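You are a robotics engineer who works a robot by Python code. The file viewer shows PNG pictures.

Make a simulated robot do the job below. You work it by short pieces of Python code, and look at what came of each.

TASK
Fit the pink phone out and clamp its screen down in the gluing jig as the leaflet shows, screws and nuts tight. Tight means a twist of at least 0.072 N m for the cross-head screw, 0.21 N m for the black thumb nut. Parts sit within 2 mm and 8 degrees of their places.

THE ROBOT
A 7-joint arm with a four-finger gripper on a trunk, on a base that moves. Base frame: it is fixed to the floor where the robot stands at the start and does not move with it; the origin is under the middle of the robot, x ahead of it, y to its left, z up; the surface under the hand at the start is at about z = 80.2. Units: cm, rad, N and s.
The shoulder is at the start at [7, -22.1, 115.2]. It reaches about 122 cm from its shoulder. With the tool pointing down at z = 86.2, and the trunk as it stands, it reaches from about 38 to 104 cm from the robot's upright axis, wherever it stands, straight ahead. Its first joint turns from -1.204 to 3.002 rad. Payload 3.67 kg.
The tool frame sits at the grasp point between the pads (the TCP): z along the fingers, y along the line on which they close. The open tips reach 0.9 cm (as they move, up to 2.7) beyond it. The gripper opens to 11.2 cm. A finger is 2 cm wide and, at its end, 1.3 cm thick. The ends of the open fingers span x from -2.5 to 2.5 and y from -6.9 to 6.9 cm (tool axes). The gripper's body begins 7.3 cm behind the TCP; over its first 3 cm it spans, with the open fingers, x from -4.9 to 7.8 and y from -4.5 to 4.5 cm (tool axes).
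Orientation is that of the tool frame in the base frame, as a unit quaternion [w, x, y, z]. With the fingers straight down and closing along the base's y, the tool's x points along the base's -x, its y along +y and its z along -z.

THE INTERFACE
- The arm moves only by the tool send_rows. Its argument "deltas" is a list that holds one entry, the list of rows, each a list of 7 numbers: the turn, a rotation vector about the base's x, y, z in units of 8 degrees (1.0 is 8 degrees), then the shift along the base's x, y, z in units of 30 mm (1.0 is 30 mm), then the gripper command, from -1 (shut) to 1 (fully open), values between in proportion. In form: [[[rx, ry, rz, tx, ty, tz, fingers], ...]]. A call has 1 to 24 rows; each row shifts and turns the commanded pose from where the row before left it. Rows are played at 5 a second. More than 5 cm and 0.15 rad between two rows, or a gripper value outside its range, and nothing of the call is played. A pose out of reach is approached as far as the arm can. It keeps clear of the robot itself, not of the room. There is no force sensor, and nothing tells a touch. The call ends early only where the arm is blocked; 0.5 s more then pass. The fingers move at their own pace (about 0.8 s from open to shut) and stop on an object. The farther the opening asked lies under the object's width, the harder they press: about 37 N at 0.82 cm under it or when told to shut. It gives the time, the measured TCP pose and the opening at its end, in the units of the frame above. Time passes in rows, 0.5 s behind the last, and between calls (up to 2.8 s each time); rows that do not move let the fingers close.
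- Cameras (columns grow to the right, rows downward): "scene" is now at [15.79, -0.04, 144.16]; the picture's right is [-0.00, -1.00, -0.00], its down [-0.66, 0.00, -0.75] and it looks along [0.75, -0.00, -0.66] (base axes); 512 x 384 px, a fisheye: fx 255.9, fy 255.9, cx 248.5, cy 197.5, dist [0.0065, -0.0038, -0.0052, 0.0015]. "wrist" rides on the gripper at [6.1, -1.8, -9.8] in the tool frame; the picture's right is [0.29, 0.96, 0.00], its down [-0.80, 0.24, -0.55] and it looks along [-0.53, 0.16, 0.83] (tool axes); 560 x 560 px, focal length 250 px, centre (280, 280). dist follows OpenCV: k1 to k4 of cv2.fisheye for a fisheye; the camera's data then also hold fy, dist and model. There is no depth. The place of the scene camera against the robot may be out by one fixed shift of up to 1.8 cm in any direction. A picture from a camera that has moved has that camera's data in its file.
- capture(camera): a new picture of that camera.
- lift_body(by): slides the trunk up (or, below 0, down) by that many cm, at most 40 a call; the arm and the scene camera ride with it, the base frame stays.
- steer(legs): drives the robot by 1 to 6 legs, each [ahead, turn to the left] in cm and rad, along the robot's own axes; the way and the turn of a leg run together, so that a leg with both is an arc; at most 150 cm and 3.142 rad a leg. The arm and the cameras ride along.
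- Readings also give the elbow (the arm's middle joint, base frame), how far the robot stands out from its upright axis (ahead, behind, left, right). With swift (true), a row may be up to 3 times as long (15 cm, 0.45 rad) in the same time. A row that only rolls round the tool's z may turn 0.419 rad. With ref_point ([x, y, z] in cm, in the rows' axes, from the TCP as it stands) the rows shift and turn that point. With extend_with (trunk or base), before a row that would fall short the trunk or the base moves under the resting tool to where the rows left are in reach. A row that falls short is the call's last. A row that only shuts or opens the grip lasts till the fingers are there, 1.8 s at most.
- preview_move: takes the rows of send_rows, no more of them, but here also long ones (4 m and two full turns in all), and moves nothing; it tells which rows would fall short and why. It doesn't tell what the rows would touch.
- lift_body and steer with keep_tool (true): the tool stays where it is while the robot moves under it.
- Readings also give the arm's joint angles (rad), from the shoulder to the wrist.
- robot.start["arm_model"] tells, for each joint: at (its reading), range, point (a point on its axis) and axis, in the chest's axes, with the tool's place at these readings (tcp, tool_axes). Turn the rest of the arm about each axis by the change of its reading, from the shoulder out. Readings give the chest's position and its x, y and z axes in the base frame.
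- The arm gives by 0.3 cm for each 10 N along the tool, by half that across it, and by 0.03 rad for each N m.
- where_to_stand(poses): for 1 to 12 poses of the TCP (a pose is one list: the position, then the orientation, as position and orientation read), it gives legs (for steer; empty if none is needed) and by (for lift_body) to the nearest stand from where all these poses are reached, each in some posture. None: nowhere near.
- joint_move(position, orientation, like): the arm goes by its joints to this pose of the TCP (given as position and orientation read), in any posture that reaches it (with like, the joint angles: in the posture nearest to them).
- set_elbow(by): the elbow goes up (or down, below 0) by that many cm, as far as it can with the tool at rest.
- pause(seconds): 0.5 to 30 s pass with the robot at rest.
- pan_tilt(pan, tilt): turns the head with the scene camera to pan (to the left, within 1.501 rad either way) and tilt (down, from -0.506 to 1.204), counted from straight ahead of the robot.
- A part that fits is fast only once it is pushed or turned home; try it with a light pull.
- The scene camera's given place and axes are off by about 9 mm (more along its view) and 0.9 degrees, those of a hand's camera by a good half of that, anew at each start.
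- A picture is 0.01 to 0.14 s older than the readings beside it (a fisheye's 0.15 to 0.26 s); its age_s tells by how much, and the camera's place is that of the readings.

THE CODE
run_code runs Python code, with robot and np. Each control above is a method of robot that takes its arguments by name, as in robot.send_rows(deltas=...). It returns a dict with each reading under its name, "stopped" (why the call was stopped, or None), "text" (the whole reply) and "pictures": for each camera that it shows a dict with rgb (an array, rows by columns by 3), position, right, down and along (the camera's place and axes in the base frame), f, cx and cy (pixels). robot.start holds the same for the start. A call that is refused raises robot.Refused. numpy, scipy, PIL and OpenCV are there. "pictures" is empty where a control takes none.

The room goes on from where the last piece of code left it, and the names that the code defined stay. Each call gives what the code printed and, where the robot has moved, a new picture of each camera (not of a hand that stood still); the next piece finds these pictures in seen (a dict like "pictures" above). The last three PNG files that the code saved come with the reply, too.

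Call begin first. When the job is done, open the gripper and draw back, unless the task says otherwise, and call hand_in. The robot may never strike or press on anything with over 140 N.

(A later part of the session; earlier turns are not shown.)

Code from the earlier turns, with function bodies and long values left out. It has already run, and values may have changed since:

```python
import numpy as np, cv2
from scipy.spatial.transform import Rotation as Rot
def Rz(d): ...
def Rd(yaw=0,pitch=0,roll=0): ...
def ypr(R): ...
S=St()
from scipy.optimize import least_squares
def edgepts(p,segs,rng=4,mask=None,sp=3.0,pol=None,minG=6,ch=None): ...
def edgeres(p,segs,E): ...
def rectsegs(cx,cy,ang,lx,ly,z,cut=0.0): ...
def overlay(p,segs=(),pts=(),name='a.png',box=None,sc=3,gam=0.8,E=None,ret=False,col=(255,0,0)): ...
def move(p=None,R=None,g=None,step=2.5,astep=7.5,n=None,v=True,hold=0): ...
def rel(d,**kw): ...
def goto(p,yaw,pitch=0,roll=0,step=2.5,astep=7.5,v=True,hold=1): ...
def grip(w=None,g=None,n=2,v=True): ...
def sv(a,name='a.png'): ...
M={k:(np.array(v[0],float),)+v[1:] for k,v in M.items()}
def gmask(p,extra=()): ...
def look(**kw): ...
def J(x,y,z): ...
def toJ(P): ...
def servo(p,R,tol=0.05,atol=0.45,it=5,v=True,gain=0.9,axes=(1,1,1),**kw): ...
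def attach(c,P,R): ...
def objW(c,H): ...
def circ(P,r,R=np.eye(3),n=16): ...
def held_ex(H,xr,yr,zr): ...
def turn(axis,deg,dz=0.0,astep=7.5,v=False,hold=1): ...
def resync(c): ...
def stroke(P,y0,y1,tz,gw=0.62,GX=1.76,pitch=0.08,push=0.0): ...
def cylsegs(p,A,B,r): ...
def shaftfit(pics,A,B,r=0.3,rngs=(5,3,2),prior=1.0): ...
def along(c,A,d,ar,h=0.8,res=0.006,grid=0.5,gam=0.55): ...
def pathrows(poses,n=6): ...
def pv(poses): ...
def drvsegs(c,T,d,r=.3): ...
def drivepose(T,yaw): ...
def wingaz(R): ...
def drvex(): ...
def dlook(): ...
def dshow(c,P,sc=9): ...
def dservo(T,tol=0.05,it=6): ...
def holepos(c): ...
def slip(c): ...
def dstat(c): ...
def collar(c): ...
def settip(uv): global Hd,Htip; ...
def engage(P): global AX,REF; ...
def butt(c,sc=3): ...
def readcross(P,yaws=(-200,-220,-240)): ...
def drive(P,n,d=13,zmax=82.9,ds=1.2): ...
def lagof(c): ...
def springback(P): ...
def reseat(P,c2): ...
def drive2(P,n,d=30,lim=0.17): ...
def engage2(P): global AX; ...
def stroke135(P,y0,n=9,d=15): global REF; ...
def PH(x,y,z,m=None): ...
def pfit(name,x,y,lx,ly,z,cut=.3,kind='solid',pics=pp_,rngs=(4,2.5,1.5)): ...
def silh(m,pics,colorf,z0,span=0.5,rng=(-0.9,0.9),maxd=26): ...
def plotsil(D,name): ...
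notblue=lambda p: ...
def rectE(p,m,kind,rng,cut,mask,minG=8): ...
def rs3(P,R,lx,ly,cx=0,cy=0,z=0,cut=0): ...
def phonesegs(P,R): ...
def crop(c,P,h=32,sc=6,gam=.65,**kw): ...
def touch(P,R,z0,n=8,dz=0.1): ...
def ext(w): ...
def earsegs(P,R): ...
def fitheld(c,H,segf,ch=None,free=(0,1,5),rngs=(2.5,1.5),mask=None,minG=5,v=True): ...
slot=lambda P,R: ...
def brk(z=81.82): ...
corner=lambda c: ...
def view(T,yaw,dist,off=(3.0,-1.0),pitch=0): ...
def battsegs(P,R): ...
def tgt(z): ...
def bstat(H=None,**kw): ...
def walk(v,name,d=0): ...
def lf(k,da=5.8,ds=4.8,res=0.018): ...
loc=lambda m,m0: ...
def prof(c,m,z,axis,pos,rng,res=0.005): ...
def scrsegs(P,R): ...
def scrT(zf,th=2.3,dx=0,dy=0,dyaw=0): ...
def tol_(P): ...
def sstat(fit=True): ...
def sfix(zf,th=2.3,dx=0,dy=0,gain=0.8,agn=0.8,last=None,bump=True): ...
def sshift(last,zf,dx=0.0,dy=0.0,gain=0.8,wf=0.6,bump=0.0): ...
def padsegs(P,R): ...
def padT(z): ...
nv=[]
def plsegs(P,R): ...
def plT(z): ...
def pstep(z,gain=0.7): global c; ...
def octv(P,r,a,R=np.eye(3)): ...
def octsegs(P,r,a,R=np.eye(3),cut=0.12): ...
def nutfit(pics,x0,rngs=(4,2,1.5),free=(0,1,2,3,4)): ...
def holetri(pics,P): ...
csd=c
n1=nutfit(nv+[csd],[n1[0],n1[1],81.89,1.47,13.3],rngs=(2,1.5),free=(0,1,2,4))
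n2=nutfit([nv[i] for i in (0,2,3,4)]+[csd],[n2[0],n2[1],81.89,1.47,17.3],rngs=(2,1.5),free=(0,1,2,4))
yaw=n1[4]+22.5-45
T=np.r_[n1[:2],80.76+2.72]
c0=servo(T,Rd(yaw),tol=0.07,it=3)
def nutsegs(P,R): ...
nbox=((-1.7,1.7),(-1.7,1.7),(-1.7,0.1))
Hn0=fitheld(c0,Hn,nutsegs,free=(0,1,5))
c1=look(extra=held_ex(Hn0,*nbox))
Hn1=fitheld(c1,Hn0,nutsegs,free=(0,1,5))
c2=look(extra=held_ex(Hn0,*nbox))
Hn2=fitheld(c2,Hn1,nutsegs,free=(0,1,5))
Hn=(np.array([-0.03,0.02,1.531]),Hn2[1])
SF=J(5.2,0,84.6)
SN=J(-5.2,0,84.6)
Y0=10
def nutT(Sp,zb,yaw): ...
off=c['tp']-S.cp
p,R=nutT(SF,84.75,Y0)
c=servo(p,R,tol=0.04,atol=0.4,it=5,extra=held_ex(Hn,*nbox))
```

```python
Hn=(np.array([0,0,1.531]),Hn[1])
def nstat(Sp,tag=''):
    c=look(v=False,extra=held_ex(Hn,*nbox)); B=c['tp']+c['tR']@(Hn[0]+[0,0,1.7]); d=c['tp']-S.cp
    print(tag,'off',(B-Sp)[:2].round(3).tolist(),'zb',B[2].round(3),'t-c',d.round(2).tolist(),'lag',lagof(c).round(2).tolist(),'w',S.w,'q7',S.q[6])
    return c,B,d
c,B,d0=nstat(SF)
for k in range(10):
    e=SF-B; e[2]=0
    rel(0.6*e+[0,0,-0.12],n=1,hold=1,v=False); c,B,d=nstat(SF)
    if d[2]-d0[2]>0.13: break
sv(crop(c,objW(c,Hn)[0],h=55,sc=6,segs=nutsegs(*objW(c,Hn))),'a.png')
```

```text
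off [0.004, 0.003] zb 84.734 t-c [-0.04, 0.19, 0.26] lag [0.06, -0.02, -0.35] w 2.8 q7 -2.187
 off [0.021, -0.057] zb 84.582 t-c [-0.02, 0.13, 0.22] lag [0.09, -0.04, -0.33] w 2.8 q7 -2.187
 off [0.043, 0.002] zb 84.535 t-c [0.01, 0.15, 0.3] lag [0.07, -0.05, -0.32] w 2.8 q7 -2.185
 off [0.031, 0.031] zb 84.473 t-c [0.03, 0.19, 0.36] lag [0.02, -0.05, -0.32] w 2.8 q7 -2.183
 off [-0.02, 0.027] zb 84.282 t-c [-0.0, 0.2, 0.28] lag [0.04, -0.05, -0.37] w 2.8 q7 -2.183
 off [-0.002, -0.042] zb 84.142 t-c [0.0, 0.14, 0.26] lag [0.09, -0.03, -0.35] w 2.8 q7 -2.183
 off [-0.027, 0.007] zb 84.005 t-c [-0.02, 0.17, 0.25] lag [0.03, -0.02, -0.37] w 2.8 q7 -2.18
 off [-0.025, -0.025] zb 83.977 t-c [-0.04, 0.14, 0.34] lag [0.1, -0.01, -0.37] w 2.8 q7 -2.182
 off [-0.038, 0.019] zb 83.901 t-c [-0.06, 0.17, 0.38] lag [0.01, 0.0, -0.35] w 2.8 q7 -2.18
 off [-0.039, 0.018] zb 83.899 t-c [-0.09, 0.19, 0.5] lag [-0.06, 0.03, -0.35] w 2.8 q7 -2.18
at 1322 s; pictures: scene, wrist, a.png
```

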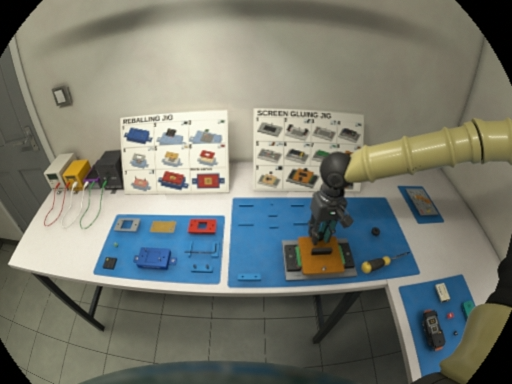

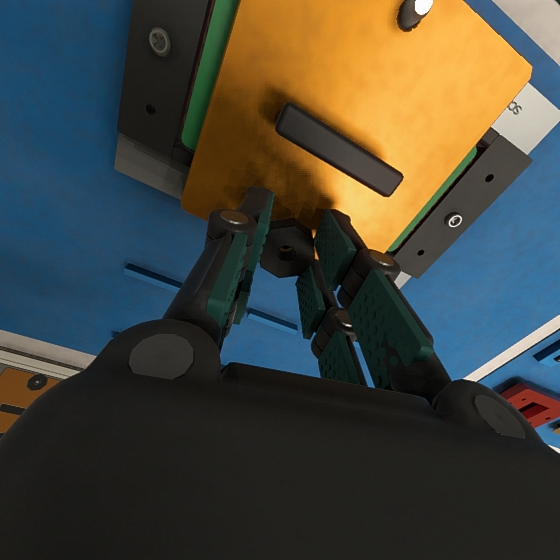

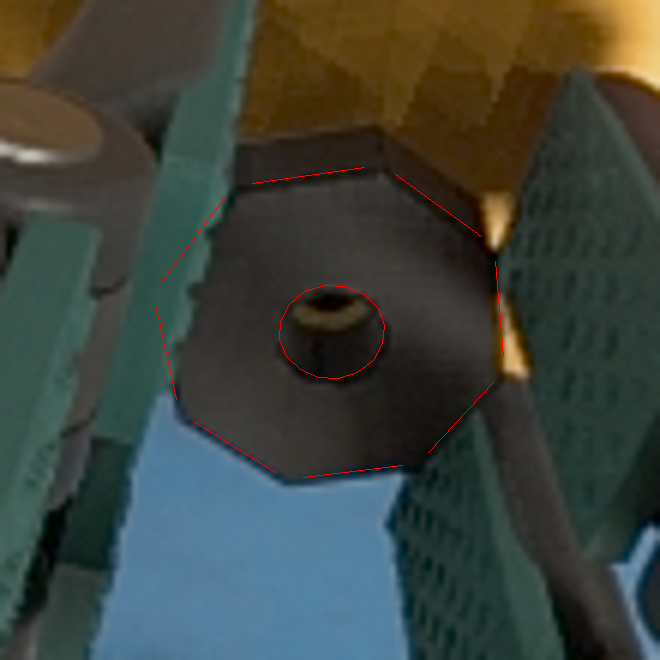

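```python
def roll(deg,dz=0,astep=9,hold=1):
    turn(S.cp.copy(),deg,dz,astep=astep,hold=hold)
rel([0,0,0.08],n=1,hold=1,v=False); c,B,d=nstat(SF)
cs=[]
for k in range(3):
    roll(-90,-0.031); c,B,d=nstat(SF,S.yaw); cs.append(c)
print(S.q)
sv(np.hstack([crop(c,objW(c,Hn)[0],h=50,sc=5,segs=nutsegs(*objW(c,Hn))) for c in cs]),'a.png')
```

```text
off [-0.036, 0.019] zb 83.899 t-c [-0.08, 0.19, 0.42] lag [-0.05, 0.07, -0.34] w 2.8 q7 -2.18
-80 off [0.024, 0.024] zb 83.845 t-c [-0.02, 0.17, 0.4] lag [0.28, 0.03, -0.41] w 2.8 q7 -0.627
-170 off [0.01, -0.021] zb 83.894 t-c [-0.05, 0.14, 0.48] lag [0.06, -0.2, -0.01] w 2.8 q7 0.906
-260 off [-0.018, -0.024] zb 83.821 t-c [-0.07, 0.14, 0.44] lag [-0.0, -0.03, -0.59] w 2.8 q7 2.351
[2.412 0.44  0.283 2.161 2.047 0.586 2.351]
at 1330 s; pictures: scene, wrist, a.png
```

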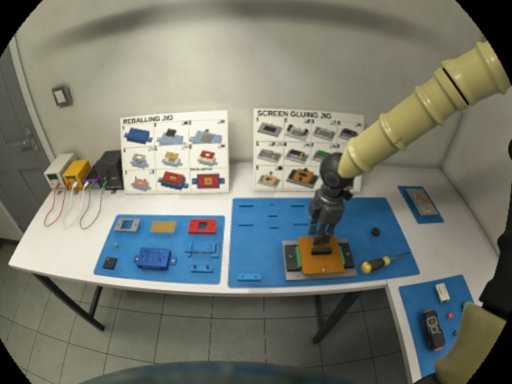

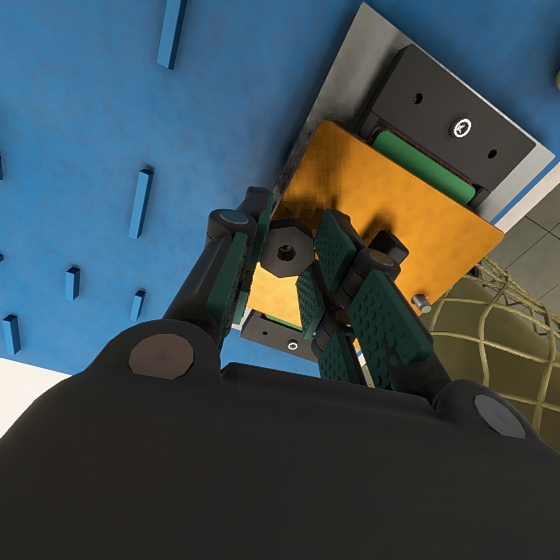

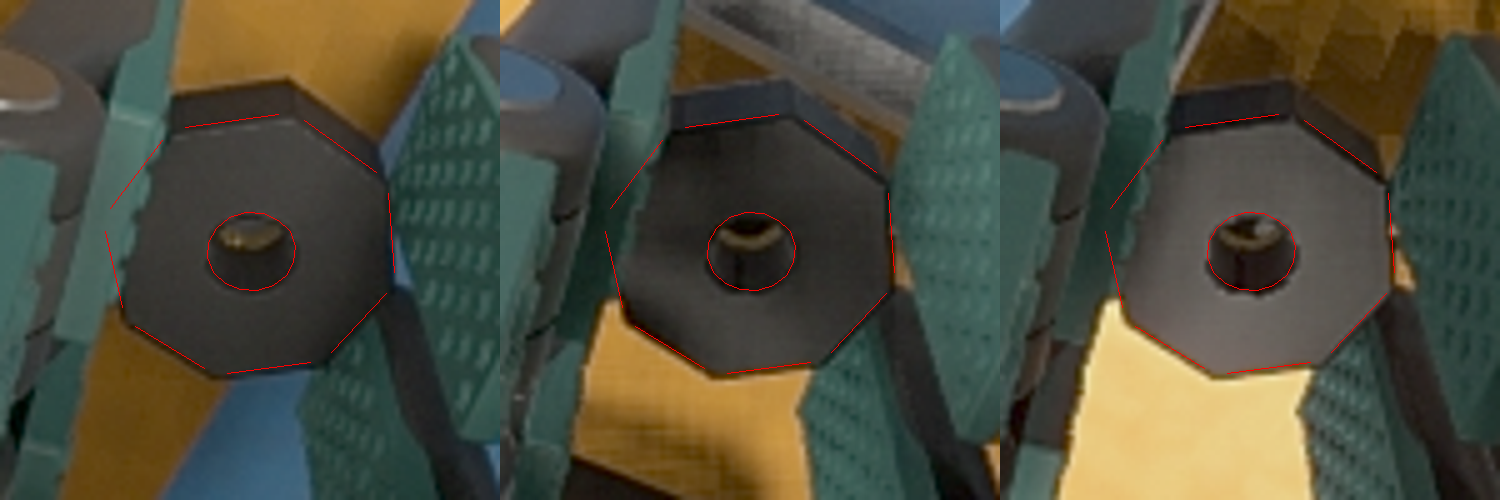

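```python
rel([0,0,0.2],n=1,hold=1,v=False); c,B,d=nstat(SF)
rel([0,0,0.18],n=1,hold=1,v=False); c,B,d=nstat(SF)
cpull=c
rel([0,0,-0.18],n=1,hold=1,v=False); c,B,d=nstat(SF)
sv(np.hstack([crop(c_,objW(c_,Hn)[0],h=50,sc=5,segs=nutsegs(*objW(c_,Hn))) for c_ in (cpull,c)]),'a.png')
```

```text
off [0.002, -0.023] zb 83.815 t-c [-0.05, 0.14, 0.23] lag [0.01, -0.02, -0.54] w 2.8 q7 2.351
 off [0.002, -0.025] zb 83.816 t-c [-0.05, 0.14, 0.05] lag [0.07, 0.0, -0.44] w 2.8 q7 2.349
 off [0.01, -0.025] zb 83.815 t-c [-0.04, 0.14, 0.23] lag [0.11, -0.0, -0.41] w 2.8 q7 2.347
at 1331 s; pictures: scene, wrist, a.png
```

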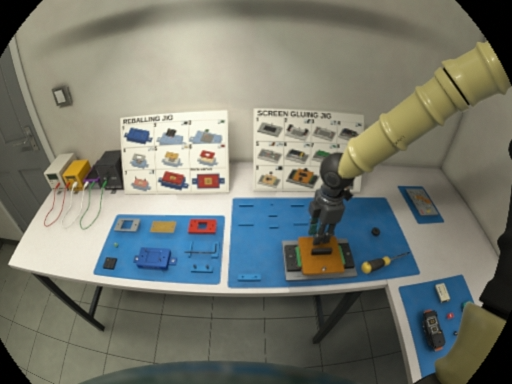

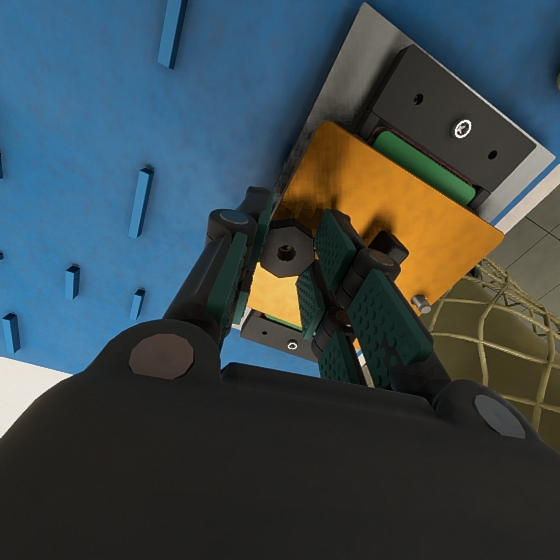

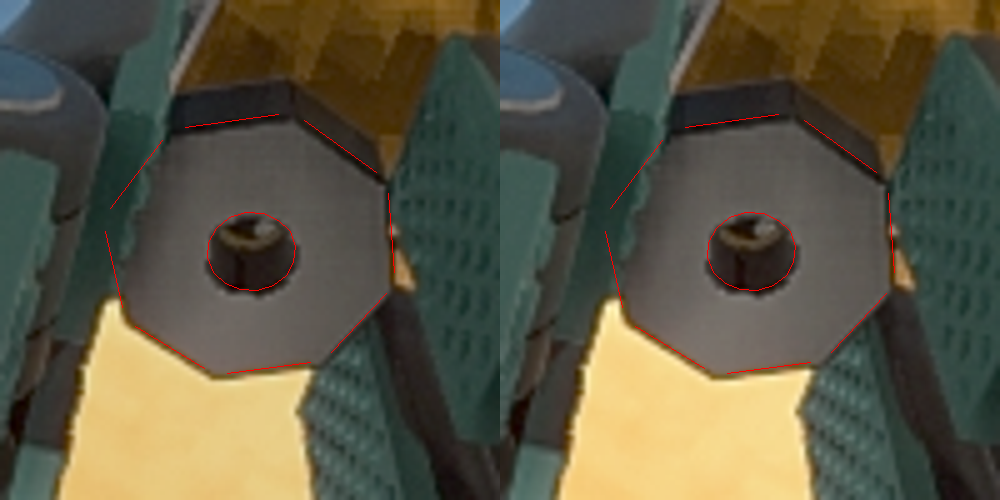

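```python
def nuttop(c,Sp,z0,a0):
    x=np.array([Sp[0],Sp[1],z0,1.46,a0]); 
    sf=lambda x: np.concatenate([octsegs(x[:3],x[3],x[4]),circ(x[:3],0.46)])
    m=gmask(c) if 0 else None
    for k in (3,1.5):
        E=edgepts(c,sf(x),k,None,sp=2,minG=5); xb=x.copy()
        def f(y):
            z=xb.copy(); z[[2,4]]=y; e=edgeres(c,sf(z),E)/0.5; return e/(1+e**2)**.5
        o=least_squares(f,x[[2,4]],x_scale=0.05); x[[2,4]]=o.x
    return x[2],x[4]
def back(Sp,deg,zb):
    grip(3.9,n=2,v=False)
    try: roll(deg,0,astep=15,hold=0)
    except robot.Refused as e:
        print(e); raise
    p,R=nutT(Sp,zb,S.yaw)
    c=servo(p,R,tol=0.08,atol=0.9,it=3,v=False,extra=held_ex(Hn,*nbox))
    zt,a=nuttop(c,Sp,zb+1.72,S.yaw+22.5)
    print('free: nut top',round(zt,3),'rel angle',round(a-ypr(c['tR'])[0]-22.5,1),'t-c',(c['tp']-S.cp).round(2),'lag',lagof(c).round(2),S.q)
    return c
zb=83.82
for s in range(2):
    cb=back(SF,270,zb)
    grip(2.25,n=2,v=False); c,B,d=nstat(SF,'grip')
    for k in range(3):
        roll(-90,-0.031); c,B,d=nstat(SF,S.yaw)
        if lagof(c)[2]>0.3: break
    zb-=0.094
    if lagof(c)[2]>0.3: break
sv(np.hstack([crop(c_,objW(c_,Hn)[0],h=60,sc=5) for c_ in (cb,c)]),'a.png')
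```

```text
free: nut top 85.595 rel angle 2.2 t-c [-0.07  0.06  0.41] lag [ 0.02  0.07 -0.18] [ 2.176  0.808  0.686  2.161  1.712  1.011 -2.182]
grip off [0.012, 0.027] zb 83.849 t-c [-0.05, 0.01, 0.41] lag [0.1, 0.04, -0.13] w 2.78 q7 -2.182
-80 off [0.011, -0.001] zb 83.783 t-c [-0.06, -0.02, 0.37] lag [0.06, -0.11, -0.35] w 2.78 q7 -0.621
-170 off [-0.061, 0.001] zb 83.763 t-c [-0.12, 0.0, 0.38] lag [-0.18, 0.1, -0.37] w 2.78 q7 0.915
-260 off [-0.013, 0.003] zb 83.76 t-c [-0.06, -0.01, 0.41] lag [-0.01, 0.18, -0.39] w 2.78 q7 2.358
free: nut top 85.522 rel angle 2.1 t-c [-0.03 -0.02  0.43] lag [ 0.3   0.09 -0.36] [ 2.173  0.813  0.689  2.161  1.71   1.011 -2.18 ]
grip off [0.023, 0.031] zb 83.855 t-c [-0.03, 0.0, 0.51] lag [0.34, 0.11, -0.43] w 2.8 q7 -2.18
-80 off [-0.003, -0.011] zb 83.822 t-c [-0.07, -0.02, 0.5] lag [-0.03, -0.12, -0.4] w 2.8 q7 -0.618
-170 off [-0.024, -0.026] zb 83.836 t-c [-0.07, -0.03, 0.55] lag [-0.19, 0.22, -0.29] w 2.8 q7 0.911
-260 off [0.004, 0.002] zb 83.758 t-c [-0.05, 0.0, 0.5] lag [-0.16, 0.17, -0.29] w 2.8 q7 2.372
at 1359 s; pictures: scene, wrist, a.png
```

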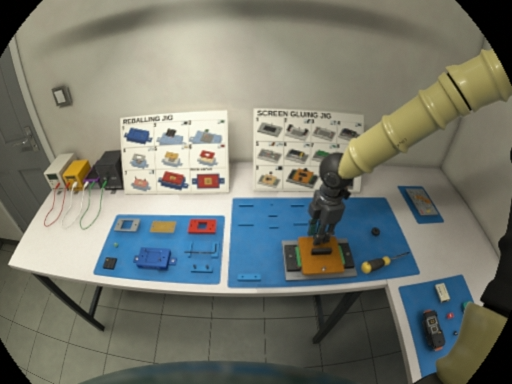

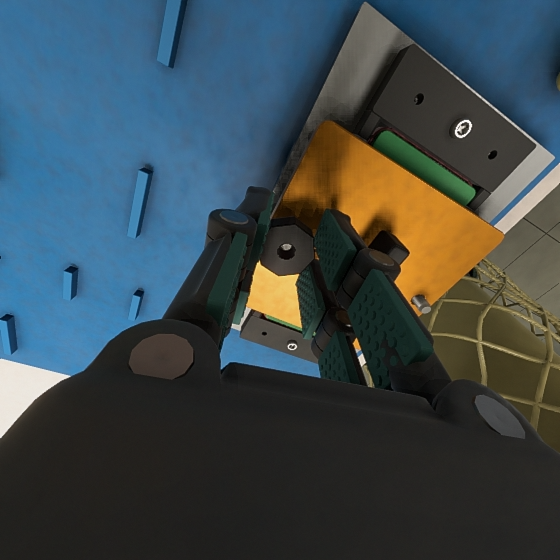

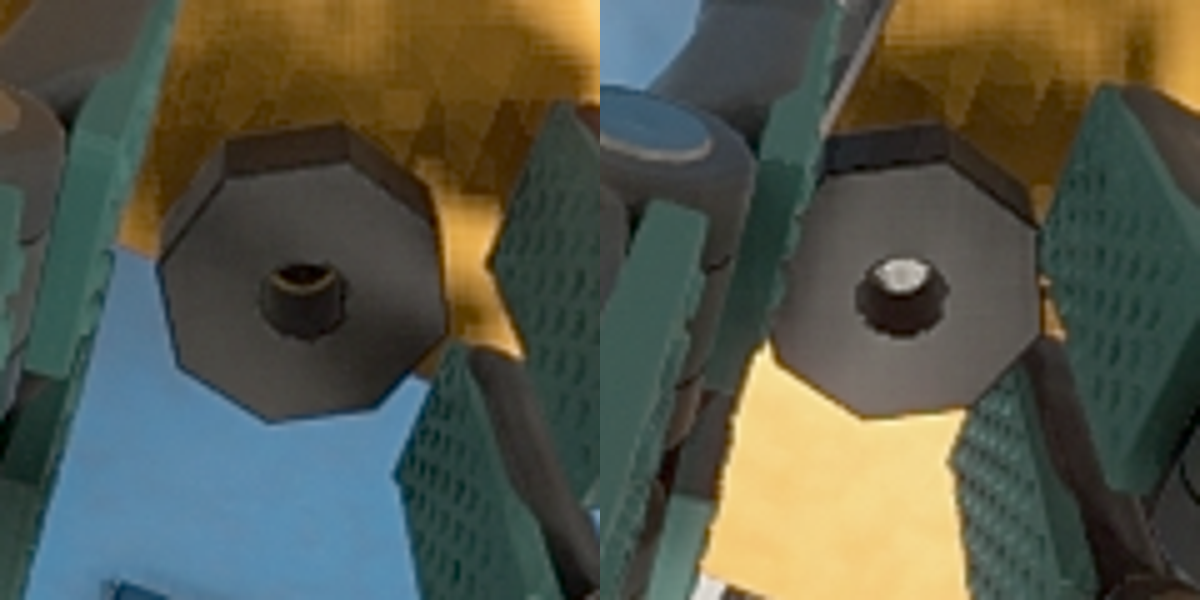

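```python
cb=back(SF,270,83.70)
grip(2.25,n=2,v=False); c,B,d=nstat(SF,'grip')
for k in range(3):
    roll(-90,-0.031); c,B,d=nstat(SF,S.yaw)
    if lagof(c)[2]>0.15: break
grip(3.9,n=2,v=False)
c=look(extra=held_ex(Hn,*nbox)); print(nuttop(c,SF,85.35,S.yaw+22.5))
rel([0,0,3.5],step=1.2,v=False)
yaw=n2[4]+22.5-45
goto([S.cp[0],S.cp[1],91],S.yaw,v=False,hold=0)
goto([n2[0],n2[1],89],yaw,v=False,hold=0,astep=8); grip(4.3,n=2,v=False)
T=np.r_[n2[:2],80.76+2.72]
goto(T+[0,0,2.0],yaw,v=False,hold=1)
c=look(); off=c['tp']-S.cp
n2b=nutfit([c],n2,rngs=(3,1.5),free=(0,1,4))
sv(overlay(c,segs=np.concatenate([octsegs(n2[:3],n2[3],n2[4]),circ(n2[:3],0.46),rectsegs(*M['jig'][0])]),sc=2,ret=True),'a.png')
```

```text
free: nut top 85.426 rel angle 1.8 t-c [-0.01  0.13  0.49] lag [ 0.26  0.3  -0.14] [ 2.168  0.813  0.693  2.159  1.712  1.014 -2.185]
grip off [0.018, 0.037] zb 83.643 t-c [0.01, 0.09, 0.47] lag [0.33, 0.29, -0.18] w 2.8 q7 -2.187
-80 off [0.008, -0.01] zb 83.596 t-c [-0.03, 0.07, 0.45] lag [-0.15, -0.27, -0.54] w 2.8 q7 -0.607
-170 off [-0.011, -0.024] zb 83.647 t-c [-0.04, 0.06, 0.54] lag [-0.18, -0.08, -0.29] w 2.8 q7 0.925
-260 off [-0.011, 0.016] zb 83.562 t-c [-0.03, 0.08, 0.48] lag [0.23, 0.02, -0.6] w 2.8 q7 2.393
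loc 714 tp [ 36.901 -86.81   86.902] -cmd [-0.057 -0.014  0.591] [-0.21  0.01 -0.35] -read [ 0.02  0.03 -0.07] n 299 med 0.24 sd [0.011 0.004 0.008]
(np.float64(85.33979856895495), np.float64(-237.19288101538012))
loc 715 tp [  40.299 -108.605   86.165] -cmd [-0.258  0.078  0.685] [ 0.16  0.26 -0.36] -read [ 0.05 -0.08  0.06] n 118 med 0.1 sd [0.009 0.016 0.023]
nut [  40.546 -108.688   81.9      1.47    16.669] 84 0.35
at 1386 s; pictures: scene, wrist, a.png
```

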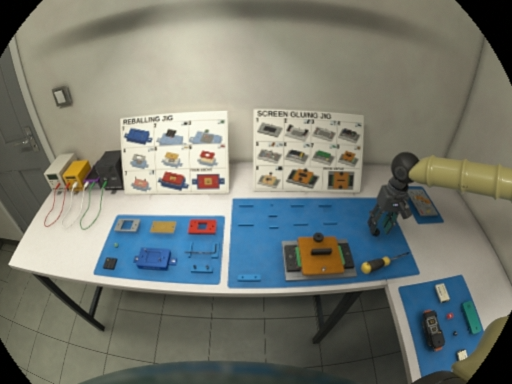

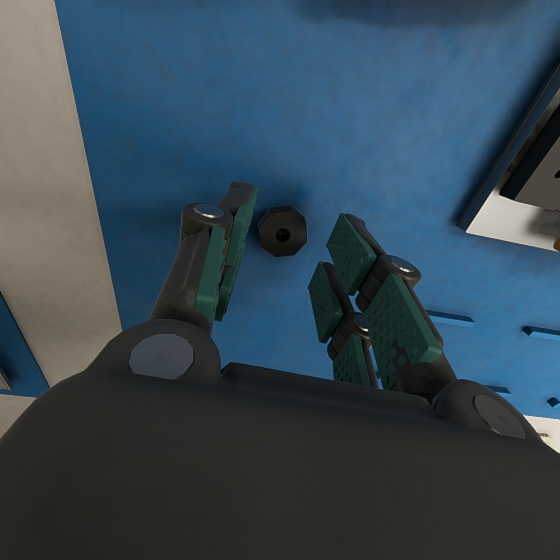

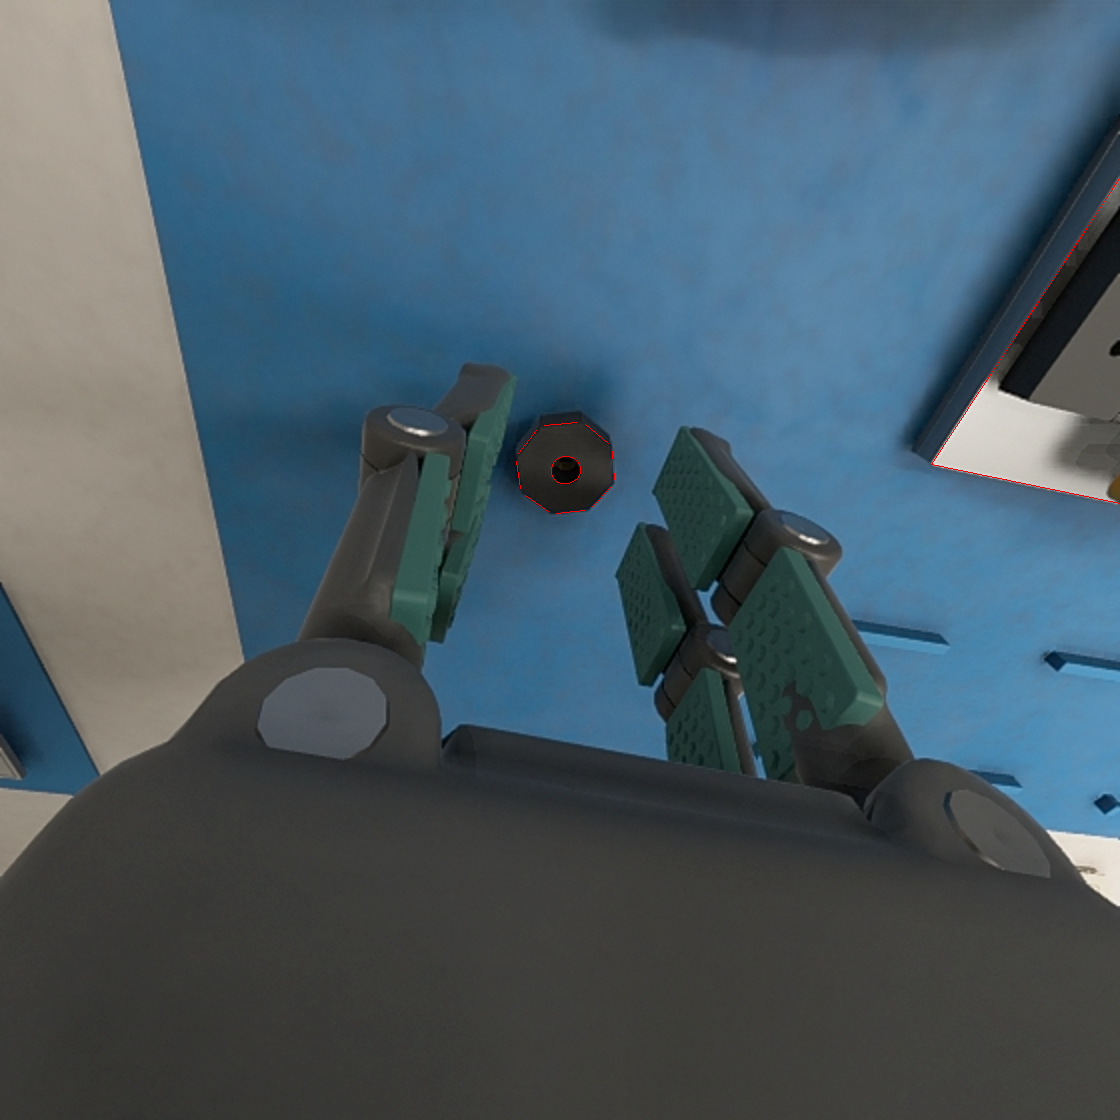

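```python
move(T-off+[0,0,1.4],step=1,hold=1,v=False)
c=look(); off=c['tp']-S.cp
move(T-off+[0,0,0.4],step=1,hold=0,v=False); move(T-off,n=1,hold=1,v=False)
c0=servo(T,Rd(yaw),tol=0.07,it=3)
Hn=attach(c0,np.r_[n2[:2],81.91],Rz(n2[4]))
Hn0=fitheld(c0,Hn,nutsegs,free=(0,1,5))
grip(2.2,n=3)
c1=look(extra=held_ex(Hn0,*nbox))
Hn1=fitheld(c1,Hn0,nutsegs,free=(0,1,5))
rel([0,0,1.0],n=2,hold=1)
c2=look(extra=held_ex(Hn0,*nbox))
Hn2=fitheld(c2,Hn1,nutsegs,free=(0,1,5))
for H in (Hn0,Hn1,Hn2): print(Rot.from_matrix(H[1]).as_euler('ZYX',degrees=True).round(2), H[0])
sv(np.hstack([crop(cc,objW(cc,HH)[0],h=55,sc=5,segs=nutsegs(*objW(cc,HH))) for cc,HH in ((c0,Hn0),(c1,Hn1),(c2,Hn2))]),'b.png')
assert 2.6<S.w<3.0 and np.linalg.norm(Hn2[0]-Hn1[0])<0.08
Hn=(np.array([0,0,Hn2[0][2]]),Hn2[1])
off=c2['tp']-S.cp
rel([0,0,6.5],step=1.5,v=False)
p,R=nutT(SN,85.6,Y0)
goto(np.array([p[0],p[1],91])-off,Y0,v=False,step=2,hold=0)
print(S.q)
goto(p-off,Y0,step=1.0,hold=1)
c=servo(p,R,tol=0.06,atol=0.5,it=3,extra=held_ex(Hn,*nbox))
off=c['tp']-S.cp
p,R=nutT(SN,84.8,Y0)
move(p-off,step=0.5,hold=1,v=False)
c=servo(p,R,tol=0.045,atol=0.5,it=4,extra=held_ex(Hn,*nbox))
sv(overlay(c,segs=np.concatenate([nutsegs(*objW(c,Hn))]+[rectsegs(*M[k][0]) for k in ('jig','stopA','stopB','plate')]),sc=2,ret=True),'a.png'); print(S.q)
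```

```text
loc 716 tp [  40.632 -108.689   84.891] -cmd [-0.184  0.071  0.696] [ 0.14  0.34 -0.33] -read [ 0.05 -0.01  0.02] n 108 med 0.09 sd [0.009 0.017 0.023]
 servo 0 err [ 0.051  0.032 -0.082] [-0.17 -0.33  0.37] true-cmd [-0.24  0.04  0.78]
 servo 1 err [-0.009 -0.029  0.059] [-0.13 -0.26  0.32] true-cmd [-0.22  0.07  0.71]
held shift [-0.002 -0.006  0.   ] [0.   0.   0.51] 92 0.45
t 1390.8 cmd [  40.79 -108.72   82.71] [-5.4 -0.  -0. ] dev [-0.23 -0.02  0.71] [ 0.28  0.23 -0.35] w 2.75 q [ 2.23  1.12  0.54  1.96  1.69  1.08 -2.38]
loc 719 tp [  40.598 -108.677   83.44 ] -cmd [-0.189  0.048  0.729] [ 0.29  0.3  -0.31] -read [ 0.02  0.03 -0.02] n 106 med 0.07 sd [0.011 0.019 0.023]
held shift [0.015 0.061 0.   ] [ 0.    0.   -0.49] 89 0.42
t 1391.8 cmd [  40.79 -108.72   83.71] [-5.4 -0.  -0. ] dev [-0.22  0.06  0.85] [ 0.28  0.23 -0.35] w 2.75 q [ 2.25  1.13  0.54  1.96  1.7   1.1  -2.38]
loc 720 tp [  40.525 -108.621   84.535] -cmd [-0.262  0.104  0.824] [ 0.3   0.28 -0.29] -read [ 0.01  0.02 -0.01] n 107 med 0.1 sd [0.011 0.018 0.024]
held shift [-0.008  0.004  0.   ] [ 0.    0.   -0.15] 88 0.4
[156.68   0.21 179.8 ] [-0.00201606 -0.038522    1.51139636]
[157.16   0.21 179.8 ] [0.00823977 0.02319745 1.51155431]
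[157.31   0.21 179.8 ] [0.01761268 0.02379191 1.51160014]
[ 2.302  0.922  0.672  2.407  1.667  1.08  -2.037]
t 1397.7 cmd [ 26.8  -86.71  87.99] [10. -0.  0.] dev [-0.29  0.13  0.8 ] [ 0.1  -0.05 -0.59] w 2.75 q [ 2.26  0.91  0.66  2.4   1.62  1.05 -2.01]
 servo 0 err [ 0.088 -0.062  0.04 ] [-0.09  0.05  0.45] true-cmd [-0.35  0.17  0.78]
 servo 1 err [-0.095  0.015  0.006] [-0.08 -0.02  0.41] true-cmd [-0.25  0.14  0.78]
 servo 2 err [-0.033  0.001 -0.008] [-0.11  0.    0.48] true-cmd [-0.22  0.15  0.79]
 servo 0 err [-0.012  0.063 -0.041] [-0.17  0.01  0.43] true-cmd [-0.21  0.08  0.83]
 servo 1 err [ 0.001  0.03  -0.019] [-0.16  0.07  0.42] true-cmd [-0.21  0.06  0.85]
[ 2.251  0.904  0.648  2.402  1.6    1.04  -2.007]
at 1401 s; pictures: scene, wrist, b.png, a.png
```

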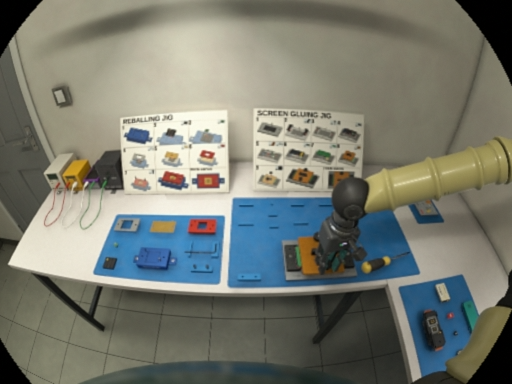

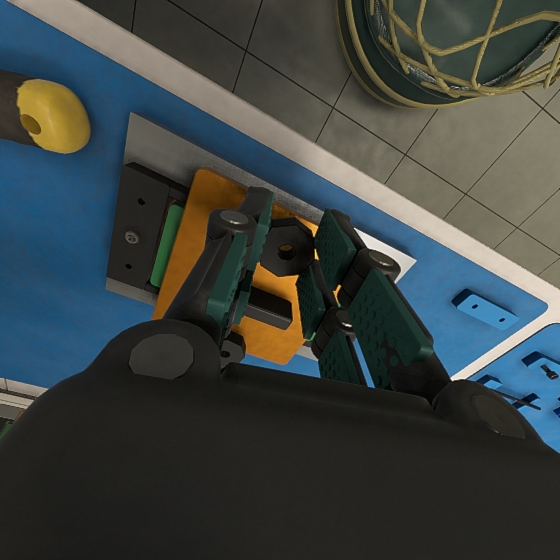

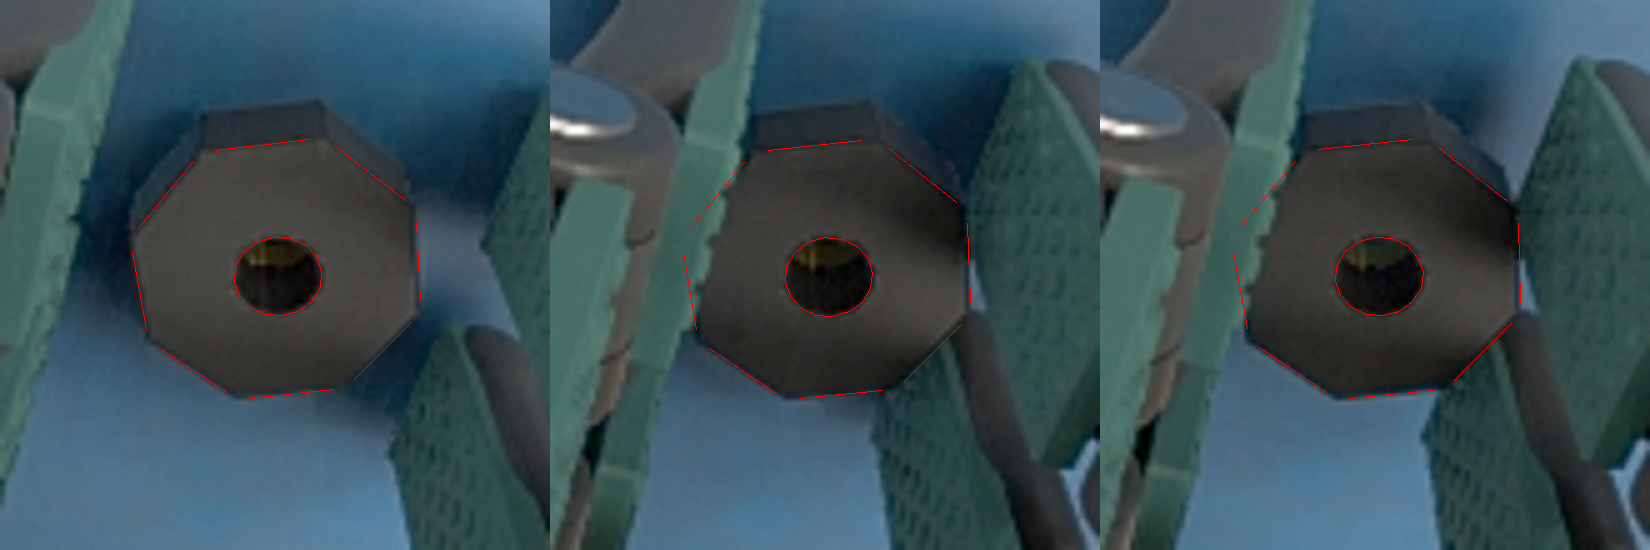

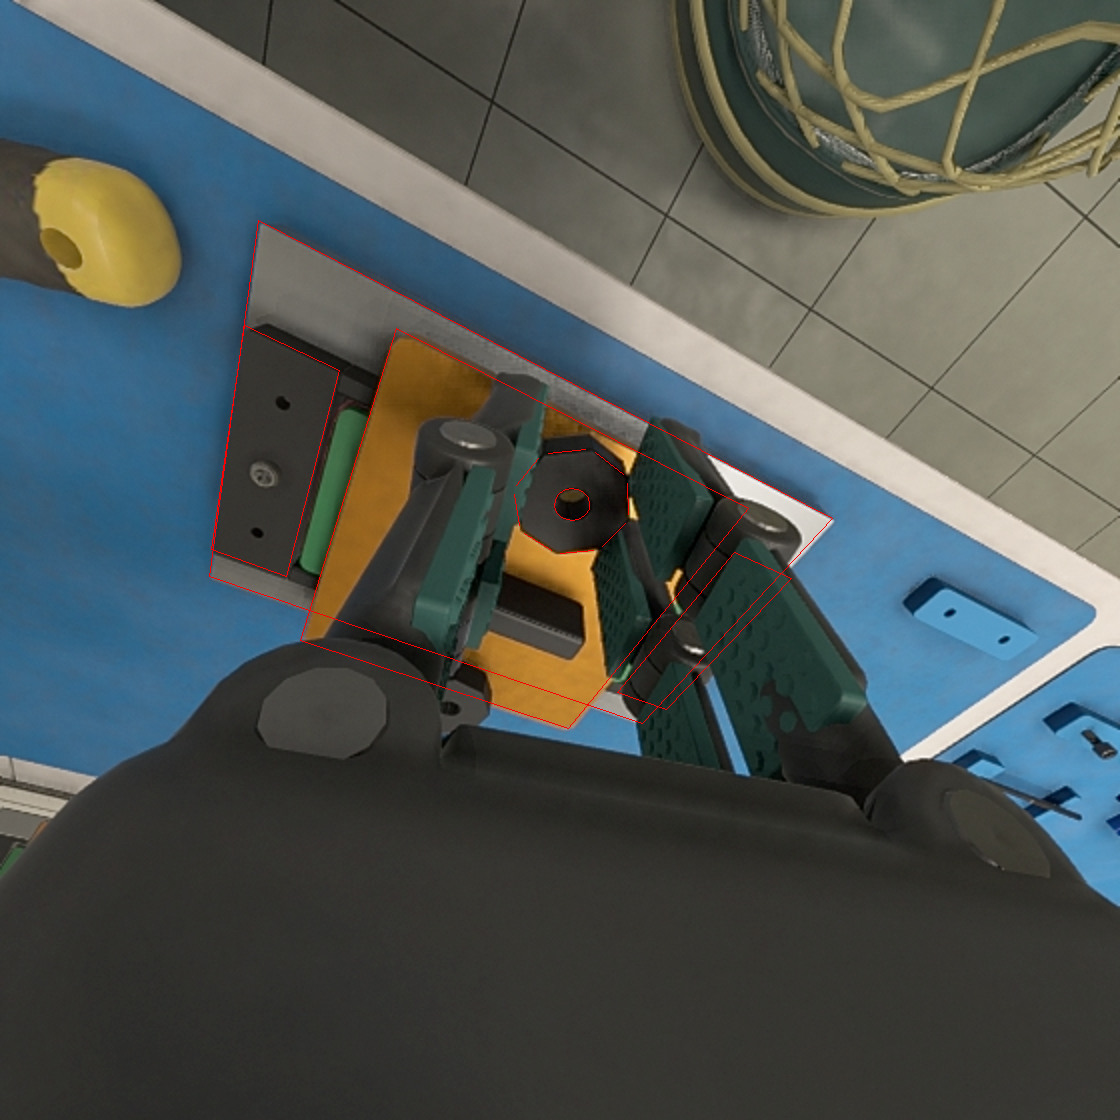

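```python
c,B,d0=nstat(SN)
for k in range(12):
    e=SN-B; e[2]=0
    rel(0.6*e+[0,0,-0.13],n=1,hold=1,v=False); c,B,d=nstat(SN)
    if d[2]-d0[2]>0.13 and (B[2]<84.05 or d[2]-d0[2]>0.22): break
assert B[2]<84.05
for k in range(3):
    roll(-75,-0.026); c,B,d=nstat(SN,S.yaw)
print(S.q)
ld=d[2]-d0[2]
rel([0,0,ld],n=1,hold=1,v=False); c,B,d=nstat(SN)
rel([0,0,0.2],n=1,hold=1,v=False); c,B,d=nstat(SN,'pull')
cpull=c
rel([0,0,-0.2],n=1,hold=1,v=False); c,B,d=nstat(SN)
sv(np.hstack([crop(c_,objW(c_,Hn)[0],h=50,sc=5,segs=nutsegs(*objW(c_,Hn))) for c_ in (cpull,c)]),'a.png')
```

```text
off [0.003, -0.021] zb 84.818 t-c [-0.21, 0.06, 0.85] lag [0.16, -0.07, -0.42] w 2.75 q7 -2.007
 off [0.049, 0.032] zb 84.567 t-c [-0.16, 0.1, 0.72] lag [0.12, -0.07, -0.47] w 2.75 q7 -2.004
 off [-0.14, 0.002] zb 84.537 t-c [-0.32, 0.09, 0.83] lag [0.14, 0.0, -0.47] w 2.75 q7 -2.002
 off [-0.041, -0.002] zb 84.37 t-c [-0.31, 0.09, 0.79] lag [0.14, 0.0, -0.44] w 2.75 q7 -2.002
 off [0.031, 0.001] zb 84.278 t-c [-0.26, 0.09, 0.83] lag [0.11, -0.03, -0.5] w 2.75 q7 -2.002
 off [0.052, 0.046] zb 84.124 t-c [-0.22, 0.13, 0.8] lag [0.14, -0.02, -0.43] w 2.75 q7 -1.998
 off [0.037, 0.031] zb 84.001 t-c [-0.21, 0.14, 0.81] lag [0.21, -0.1, -0.41] w 2.75 q7 -1.997
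 off [0.039, 0.028] zb 83.996 t-c [-0.18, 0.16, 0.93] lag [0.2, -0.12, -0.41] w 2.75 q7 -1.997
 off [0.038, 0.024] zb 83.986 t-c [-0.17, 0.17, 1.05] lag [0.21, -0.18, -0.41] w 2.75 q7 -1.997
-65 off [0.044, 0.05] zb 83.918 t-c [-0.16, 0.2, 1.01] lag [0.23, -0.15, -0.13] w 2.75 q7 -0.695
-140 off [0.001, 0.022] zb 83.924 t-c [-0.21, 0.18, 1.04] lag [0.1, -0.39, 0.36] w 2.75 q7 0.614
-215 off [0.002, 0.011] zb 83.887 t-c [-0.2, 0.16, 1.03] lag [0.1, -0.12, -0.04] w 2.75 q7 1.927
[2.236 0.895 0.637 2.398 1.578 1.025 1.927]
 off [0.001, -0.008] zb 83.909 t-c [-0.2, 0.15, 0.87] lag [0.02, -0.15, -0.15] w 2.75 q7 1.93
pull off [0.004, -0.007] zb 83.911 t-c [-0.19, 0.15, 0.67] lag [0.01, -0.06, -0.18] w 2.75 q7 1.929
 off [0.005, -0.008] zb 83.912 t-c [-0.19, 0.15, 0.87] lag [0.01, -0.08, -0.16] w 2.75 q7 1.929
at 1414 s; pictures: scene, wrist, a.png
```

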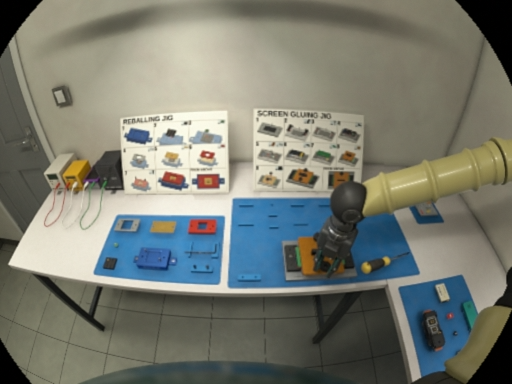

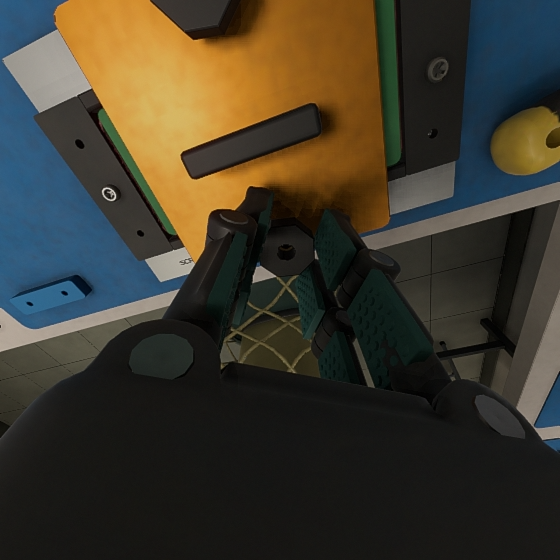

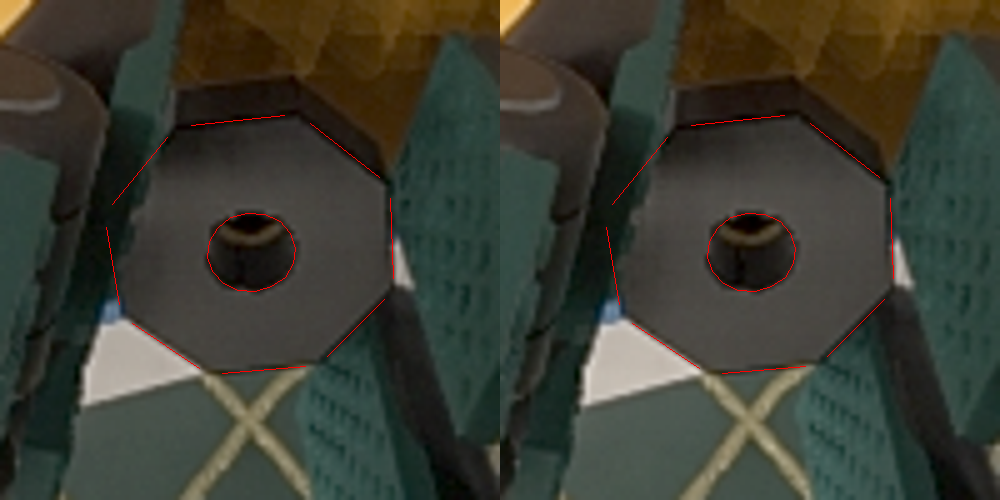

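```python
zb=83.89
for s in range(3):
    cb=back(SN,225,zb)
    grip(2.25,n=2,v=False); c,B,d=nstat(SN,'grip')
    for k in range(3):
        roll(-75,-0.026); c,B,d=nstat(SN,S.yaw)
        if lagof(c)[2]>0.9: break
    zb-=0.078
    if lagof(c)[2]>0.9: break
ce=c
cb=back(SN,225,zb)
sv(np.hstack([crop(c_,objW(c_,Hn)[0],h=60,sc=5) for c_ in (ce,cb)]),'a.png')
```

```text
free: nut top 85.533 rel angle 2.8 t-c [-0.38  0.01  0.76] lag [ 0.14  0.27 -0.22] [ 2.231  0.901  0.649  2.396  1.587  1.035 -2.005]
grip off [-0.047, 0.035] zb 83.849 t-c [-0.36, 0.0, 0.79] lag [0.16, 0.27, -0.22] w 2.8 q7 -2.007
-65 off [0.029, 0.032] zb 83.786 t-c [-0.31, -0.01, 0.75] lag [0.27, -0.09, -0.27] w 2.8 q7 -0.691
-140 off [-0.024, 0.013] zb 83.803 t-c [-0.36, -0.01, 0.8] lag [-0.05, -0.04, 0.01] w 2.8 q7 0.618
-215 off [-0.01, 0.027] zb 83.769 t-c [-0.33, -0.0, 0.79] lag [0.14, 0.19, -0.26] w 2.8 q7 1.925
free: nut top 85.672 rel angle 1.1 t-c [-0.22 -0.04  0.87] lag [-0.06  0.07 -0.16] [ 2.232  0.899  0.648  2.398  1.583  1.037 -2.004]
grip off [-0.059, 0.008] zb 83.84 t-c [-0.31, -0.0, 0.96] lag [-0.01, 0.12, -0.07] w 2.78 q7 -2.004
-65 off [0.015, 0.075] zb 83.78 t-c [-0.24, 0.06, 0.92] lag [0.04, -0.0, -0.06] w 2.78 q7 -0.691
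-140 off [0.028, 0.047] zb 83.791 t-c [-0.23, 0.03, 0.96] lag [0.16, -0.15, 0.03] w 2.78 q7 0.616
-215 off [0.013, -0.017] zb 83.757 t-c [-0.24, -0.04, 0.95] lag [0.16, 0.09, 0.05] w 2.78 q7 1.922
free: nut top 85.552 rel angle 3.2 t-c [-0.23 -0.12  0.92] lag [ 0.31  0.08 -0.23] [ 2.222  0.904  0.646  2.395  1.574  1.028 -2.005]
grip off [-0.044, 0.058] zb 83.778 t-c [-0.35, 0.01, 1.0] lag [0.34, 0.16, -0.15] w 2.8 q7 -2.005
-65 off [0.036, -0.0] zb 83.711 t-c [-0.29, -0.04, 0.96] lag [0.27, -0.23, -0.17] w 2.8 q7 -0.688
-140 off [-0.027, 0.003] zb 83.713 t-c [-0.34, -0.01, 0.99] lag [-0.25, 0.01, -0.12] w 2.8 q7 0.621
-215 off [-0.022, 0.016] zb 83.685 t-c [-0.32, -0.01, 0.99] lag [0.0, 0.29, 0.14] w 2.8 q7 1.922
free: nut top 85.401 rel angle 3.9 t-c [-0.26  0.02  1.  ] lag [0.31 0.14 0.12] [ 2.231  0.897  0.641  2.395  1.581  1.025 -2.009]
at 1458 s; pictures: scene, wrist, a.png
```

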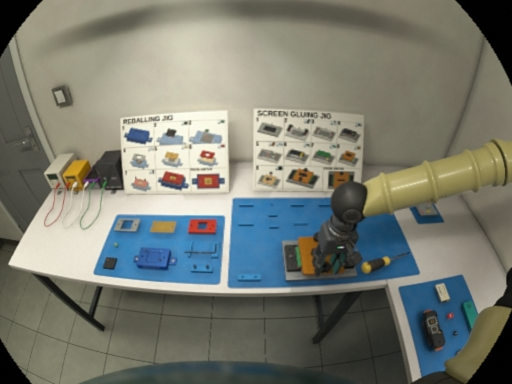

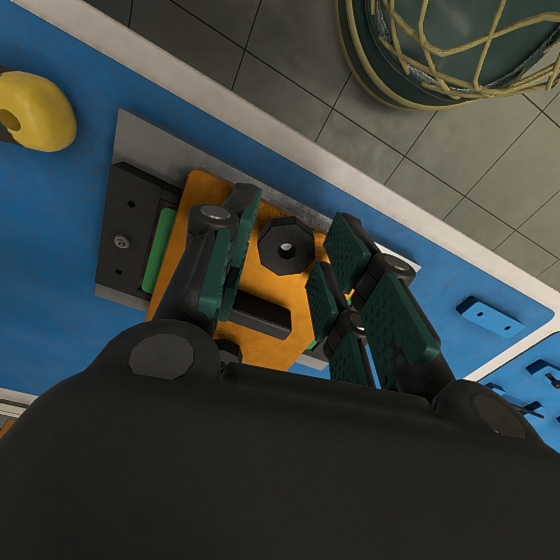

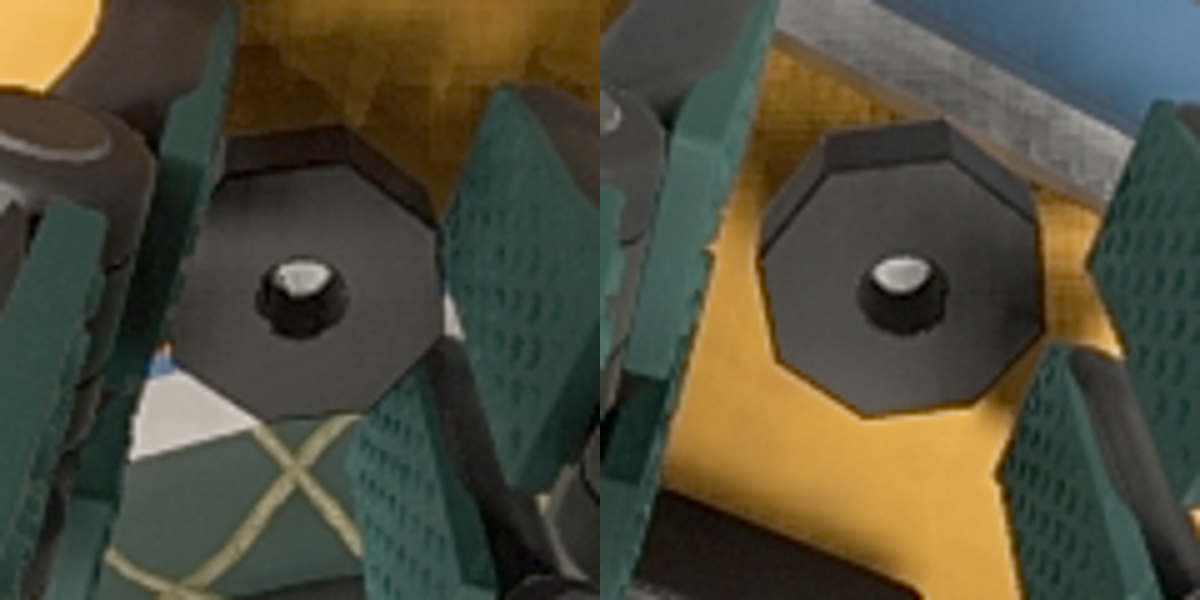

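```python
R0n=np.diag([1.,-1,-1])@Rz(22.5)
def inhand(c,H):
    H=fitheld(c,H,nutsegs,free=(0,1,5),rngs=(3,1.5),v=False)
    a=np.degrees(np.arctan2(-H[1][1,0],H[1][0,0])); return H,(a%45)-22.5
def creep(Sp,total,step=22.5,Hh=None,lim=3.0):
    c=look(v=False,extra=held_ex(Hn,*nbox))
    Hh,a0=inhand(c,(Hn[0].copy(),R0n) if Hh is None else Hh); l0=lagof(c)[2]
    print('start yaw',S.yaw,'in hand',round(a0,1),Hh[0].round(2),'lag',round(l0,2),'w',S.w)
    done=0
    while done<total-1e-6:
        roll(-step,-0.125*step/360,astep=6); done+=step
        c=look(v=False,extra=held_ex(Hn,*nbox)); Hh,a=inhand(c,Hh); l=lagof(c)[2]
        print(' yaw',S.yaw,'in hand',round(a,1),'lag',round(l,2),'w',S.w,'z',c['tp'][2].round(3),'t-c',(c['tp']-S.cp).round(2).tolist())
        if abs(a-a0)>lim or l-l0>0.8: print('resists'); return c,Hh,True
    return c,Hh,False
grip(2.48,n=2,v=False)
c,Hh,hit=creep(SN,225)
sv(crop(c,objW(c,Hh)[0],h=55,sc=6,segs=nutsegs(*objW(c,Hh))),'a.png')
```

```text
start yaw 10 in hand 1.1 [ 0.11 -0.02  1.51] lag 0.19 w 2.78
 yaw -12.5 in hand 1.2 lag 0.22 w 2.78 z 87.035 t-c [-0.25, -0.02, 1.13]
 yaw -35.0 in hand 1.2 lag 0.43 w 2.78 z 86.946 t-c [-0.31, 0.01, 1.05]
 yaw -57.5 in hand 1.4 lag 0.36 w 2.78 z 86.973 t-c [-0.26, -0.03, 1.09]
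 yaw -80.0 in hand 1.6 lag 0.17 w 2.78 z 86.956 t-c [-0.29, -0.01, 1.08]
 yaw -102.5 in hand 1.9 lag 0.26 w 2.78 z 86.957 t-c [-0.31, -0.04, 1.09]
 yaw -125.0 in hand 1.7 lag -0.19 w 2.78 z 86.963 t-c [-0.32, -0.01, 1.1]
 yaw -147.5 in hand 1.9 lag -0.05 w 2.78 z 86.949 t-c [-0.34, -0.01, 1.09]
 yaw -170.0 in hand 1.6 lag -0.15 w 2.78 z 86.942 t-c [-0.31, -0.01, 1.09]
 yaw -192.5 in hand -1.7 lag 0.09 w 2.78 z 86.944 t-c [-0.32, -0.01, 1.1]
 yaw -215.0 in hand -1.7 lag 0.04 w 2.78 z 86.934 t-c [-0.32, -0.02, 1.1]
at 1470 s; pictures: scene, wrist, a.png
```

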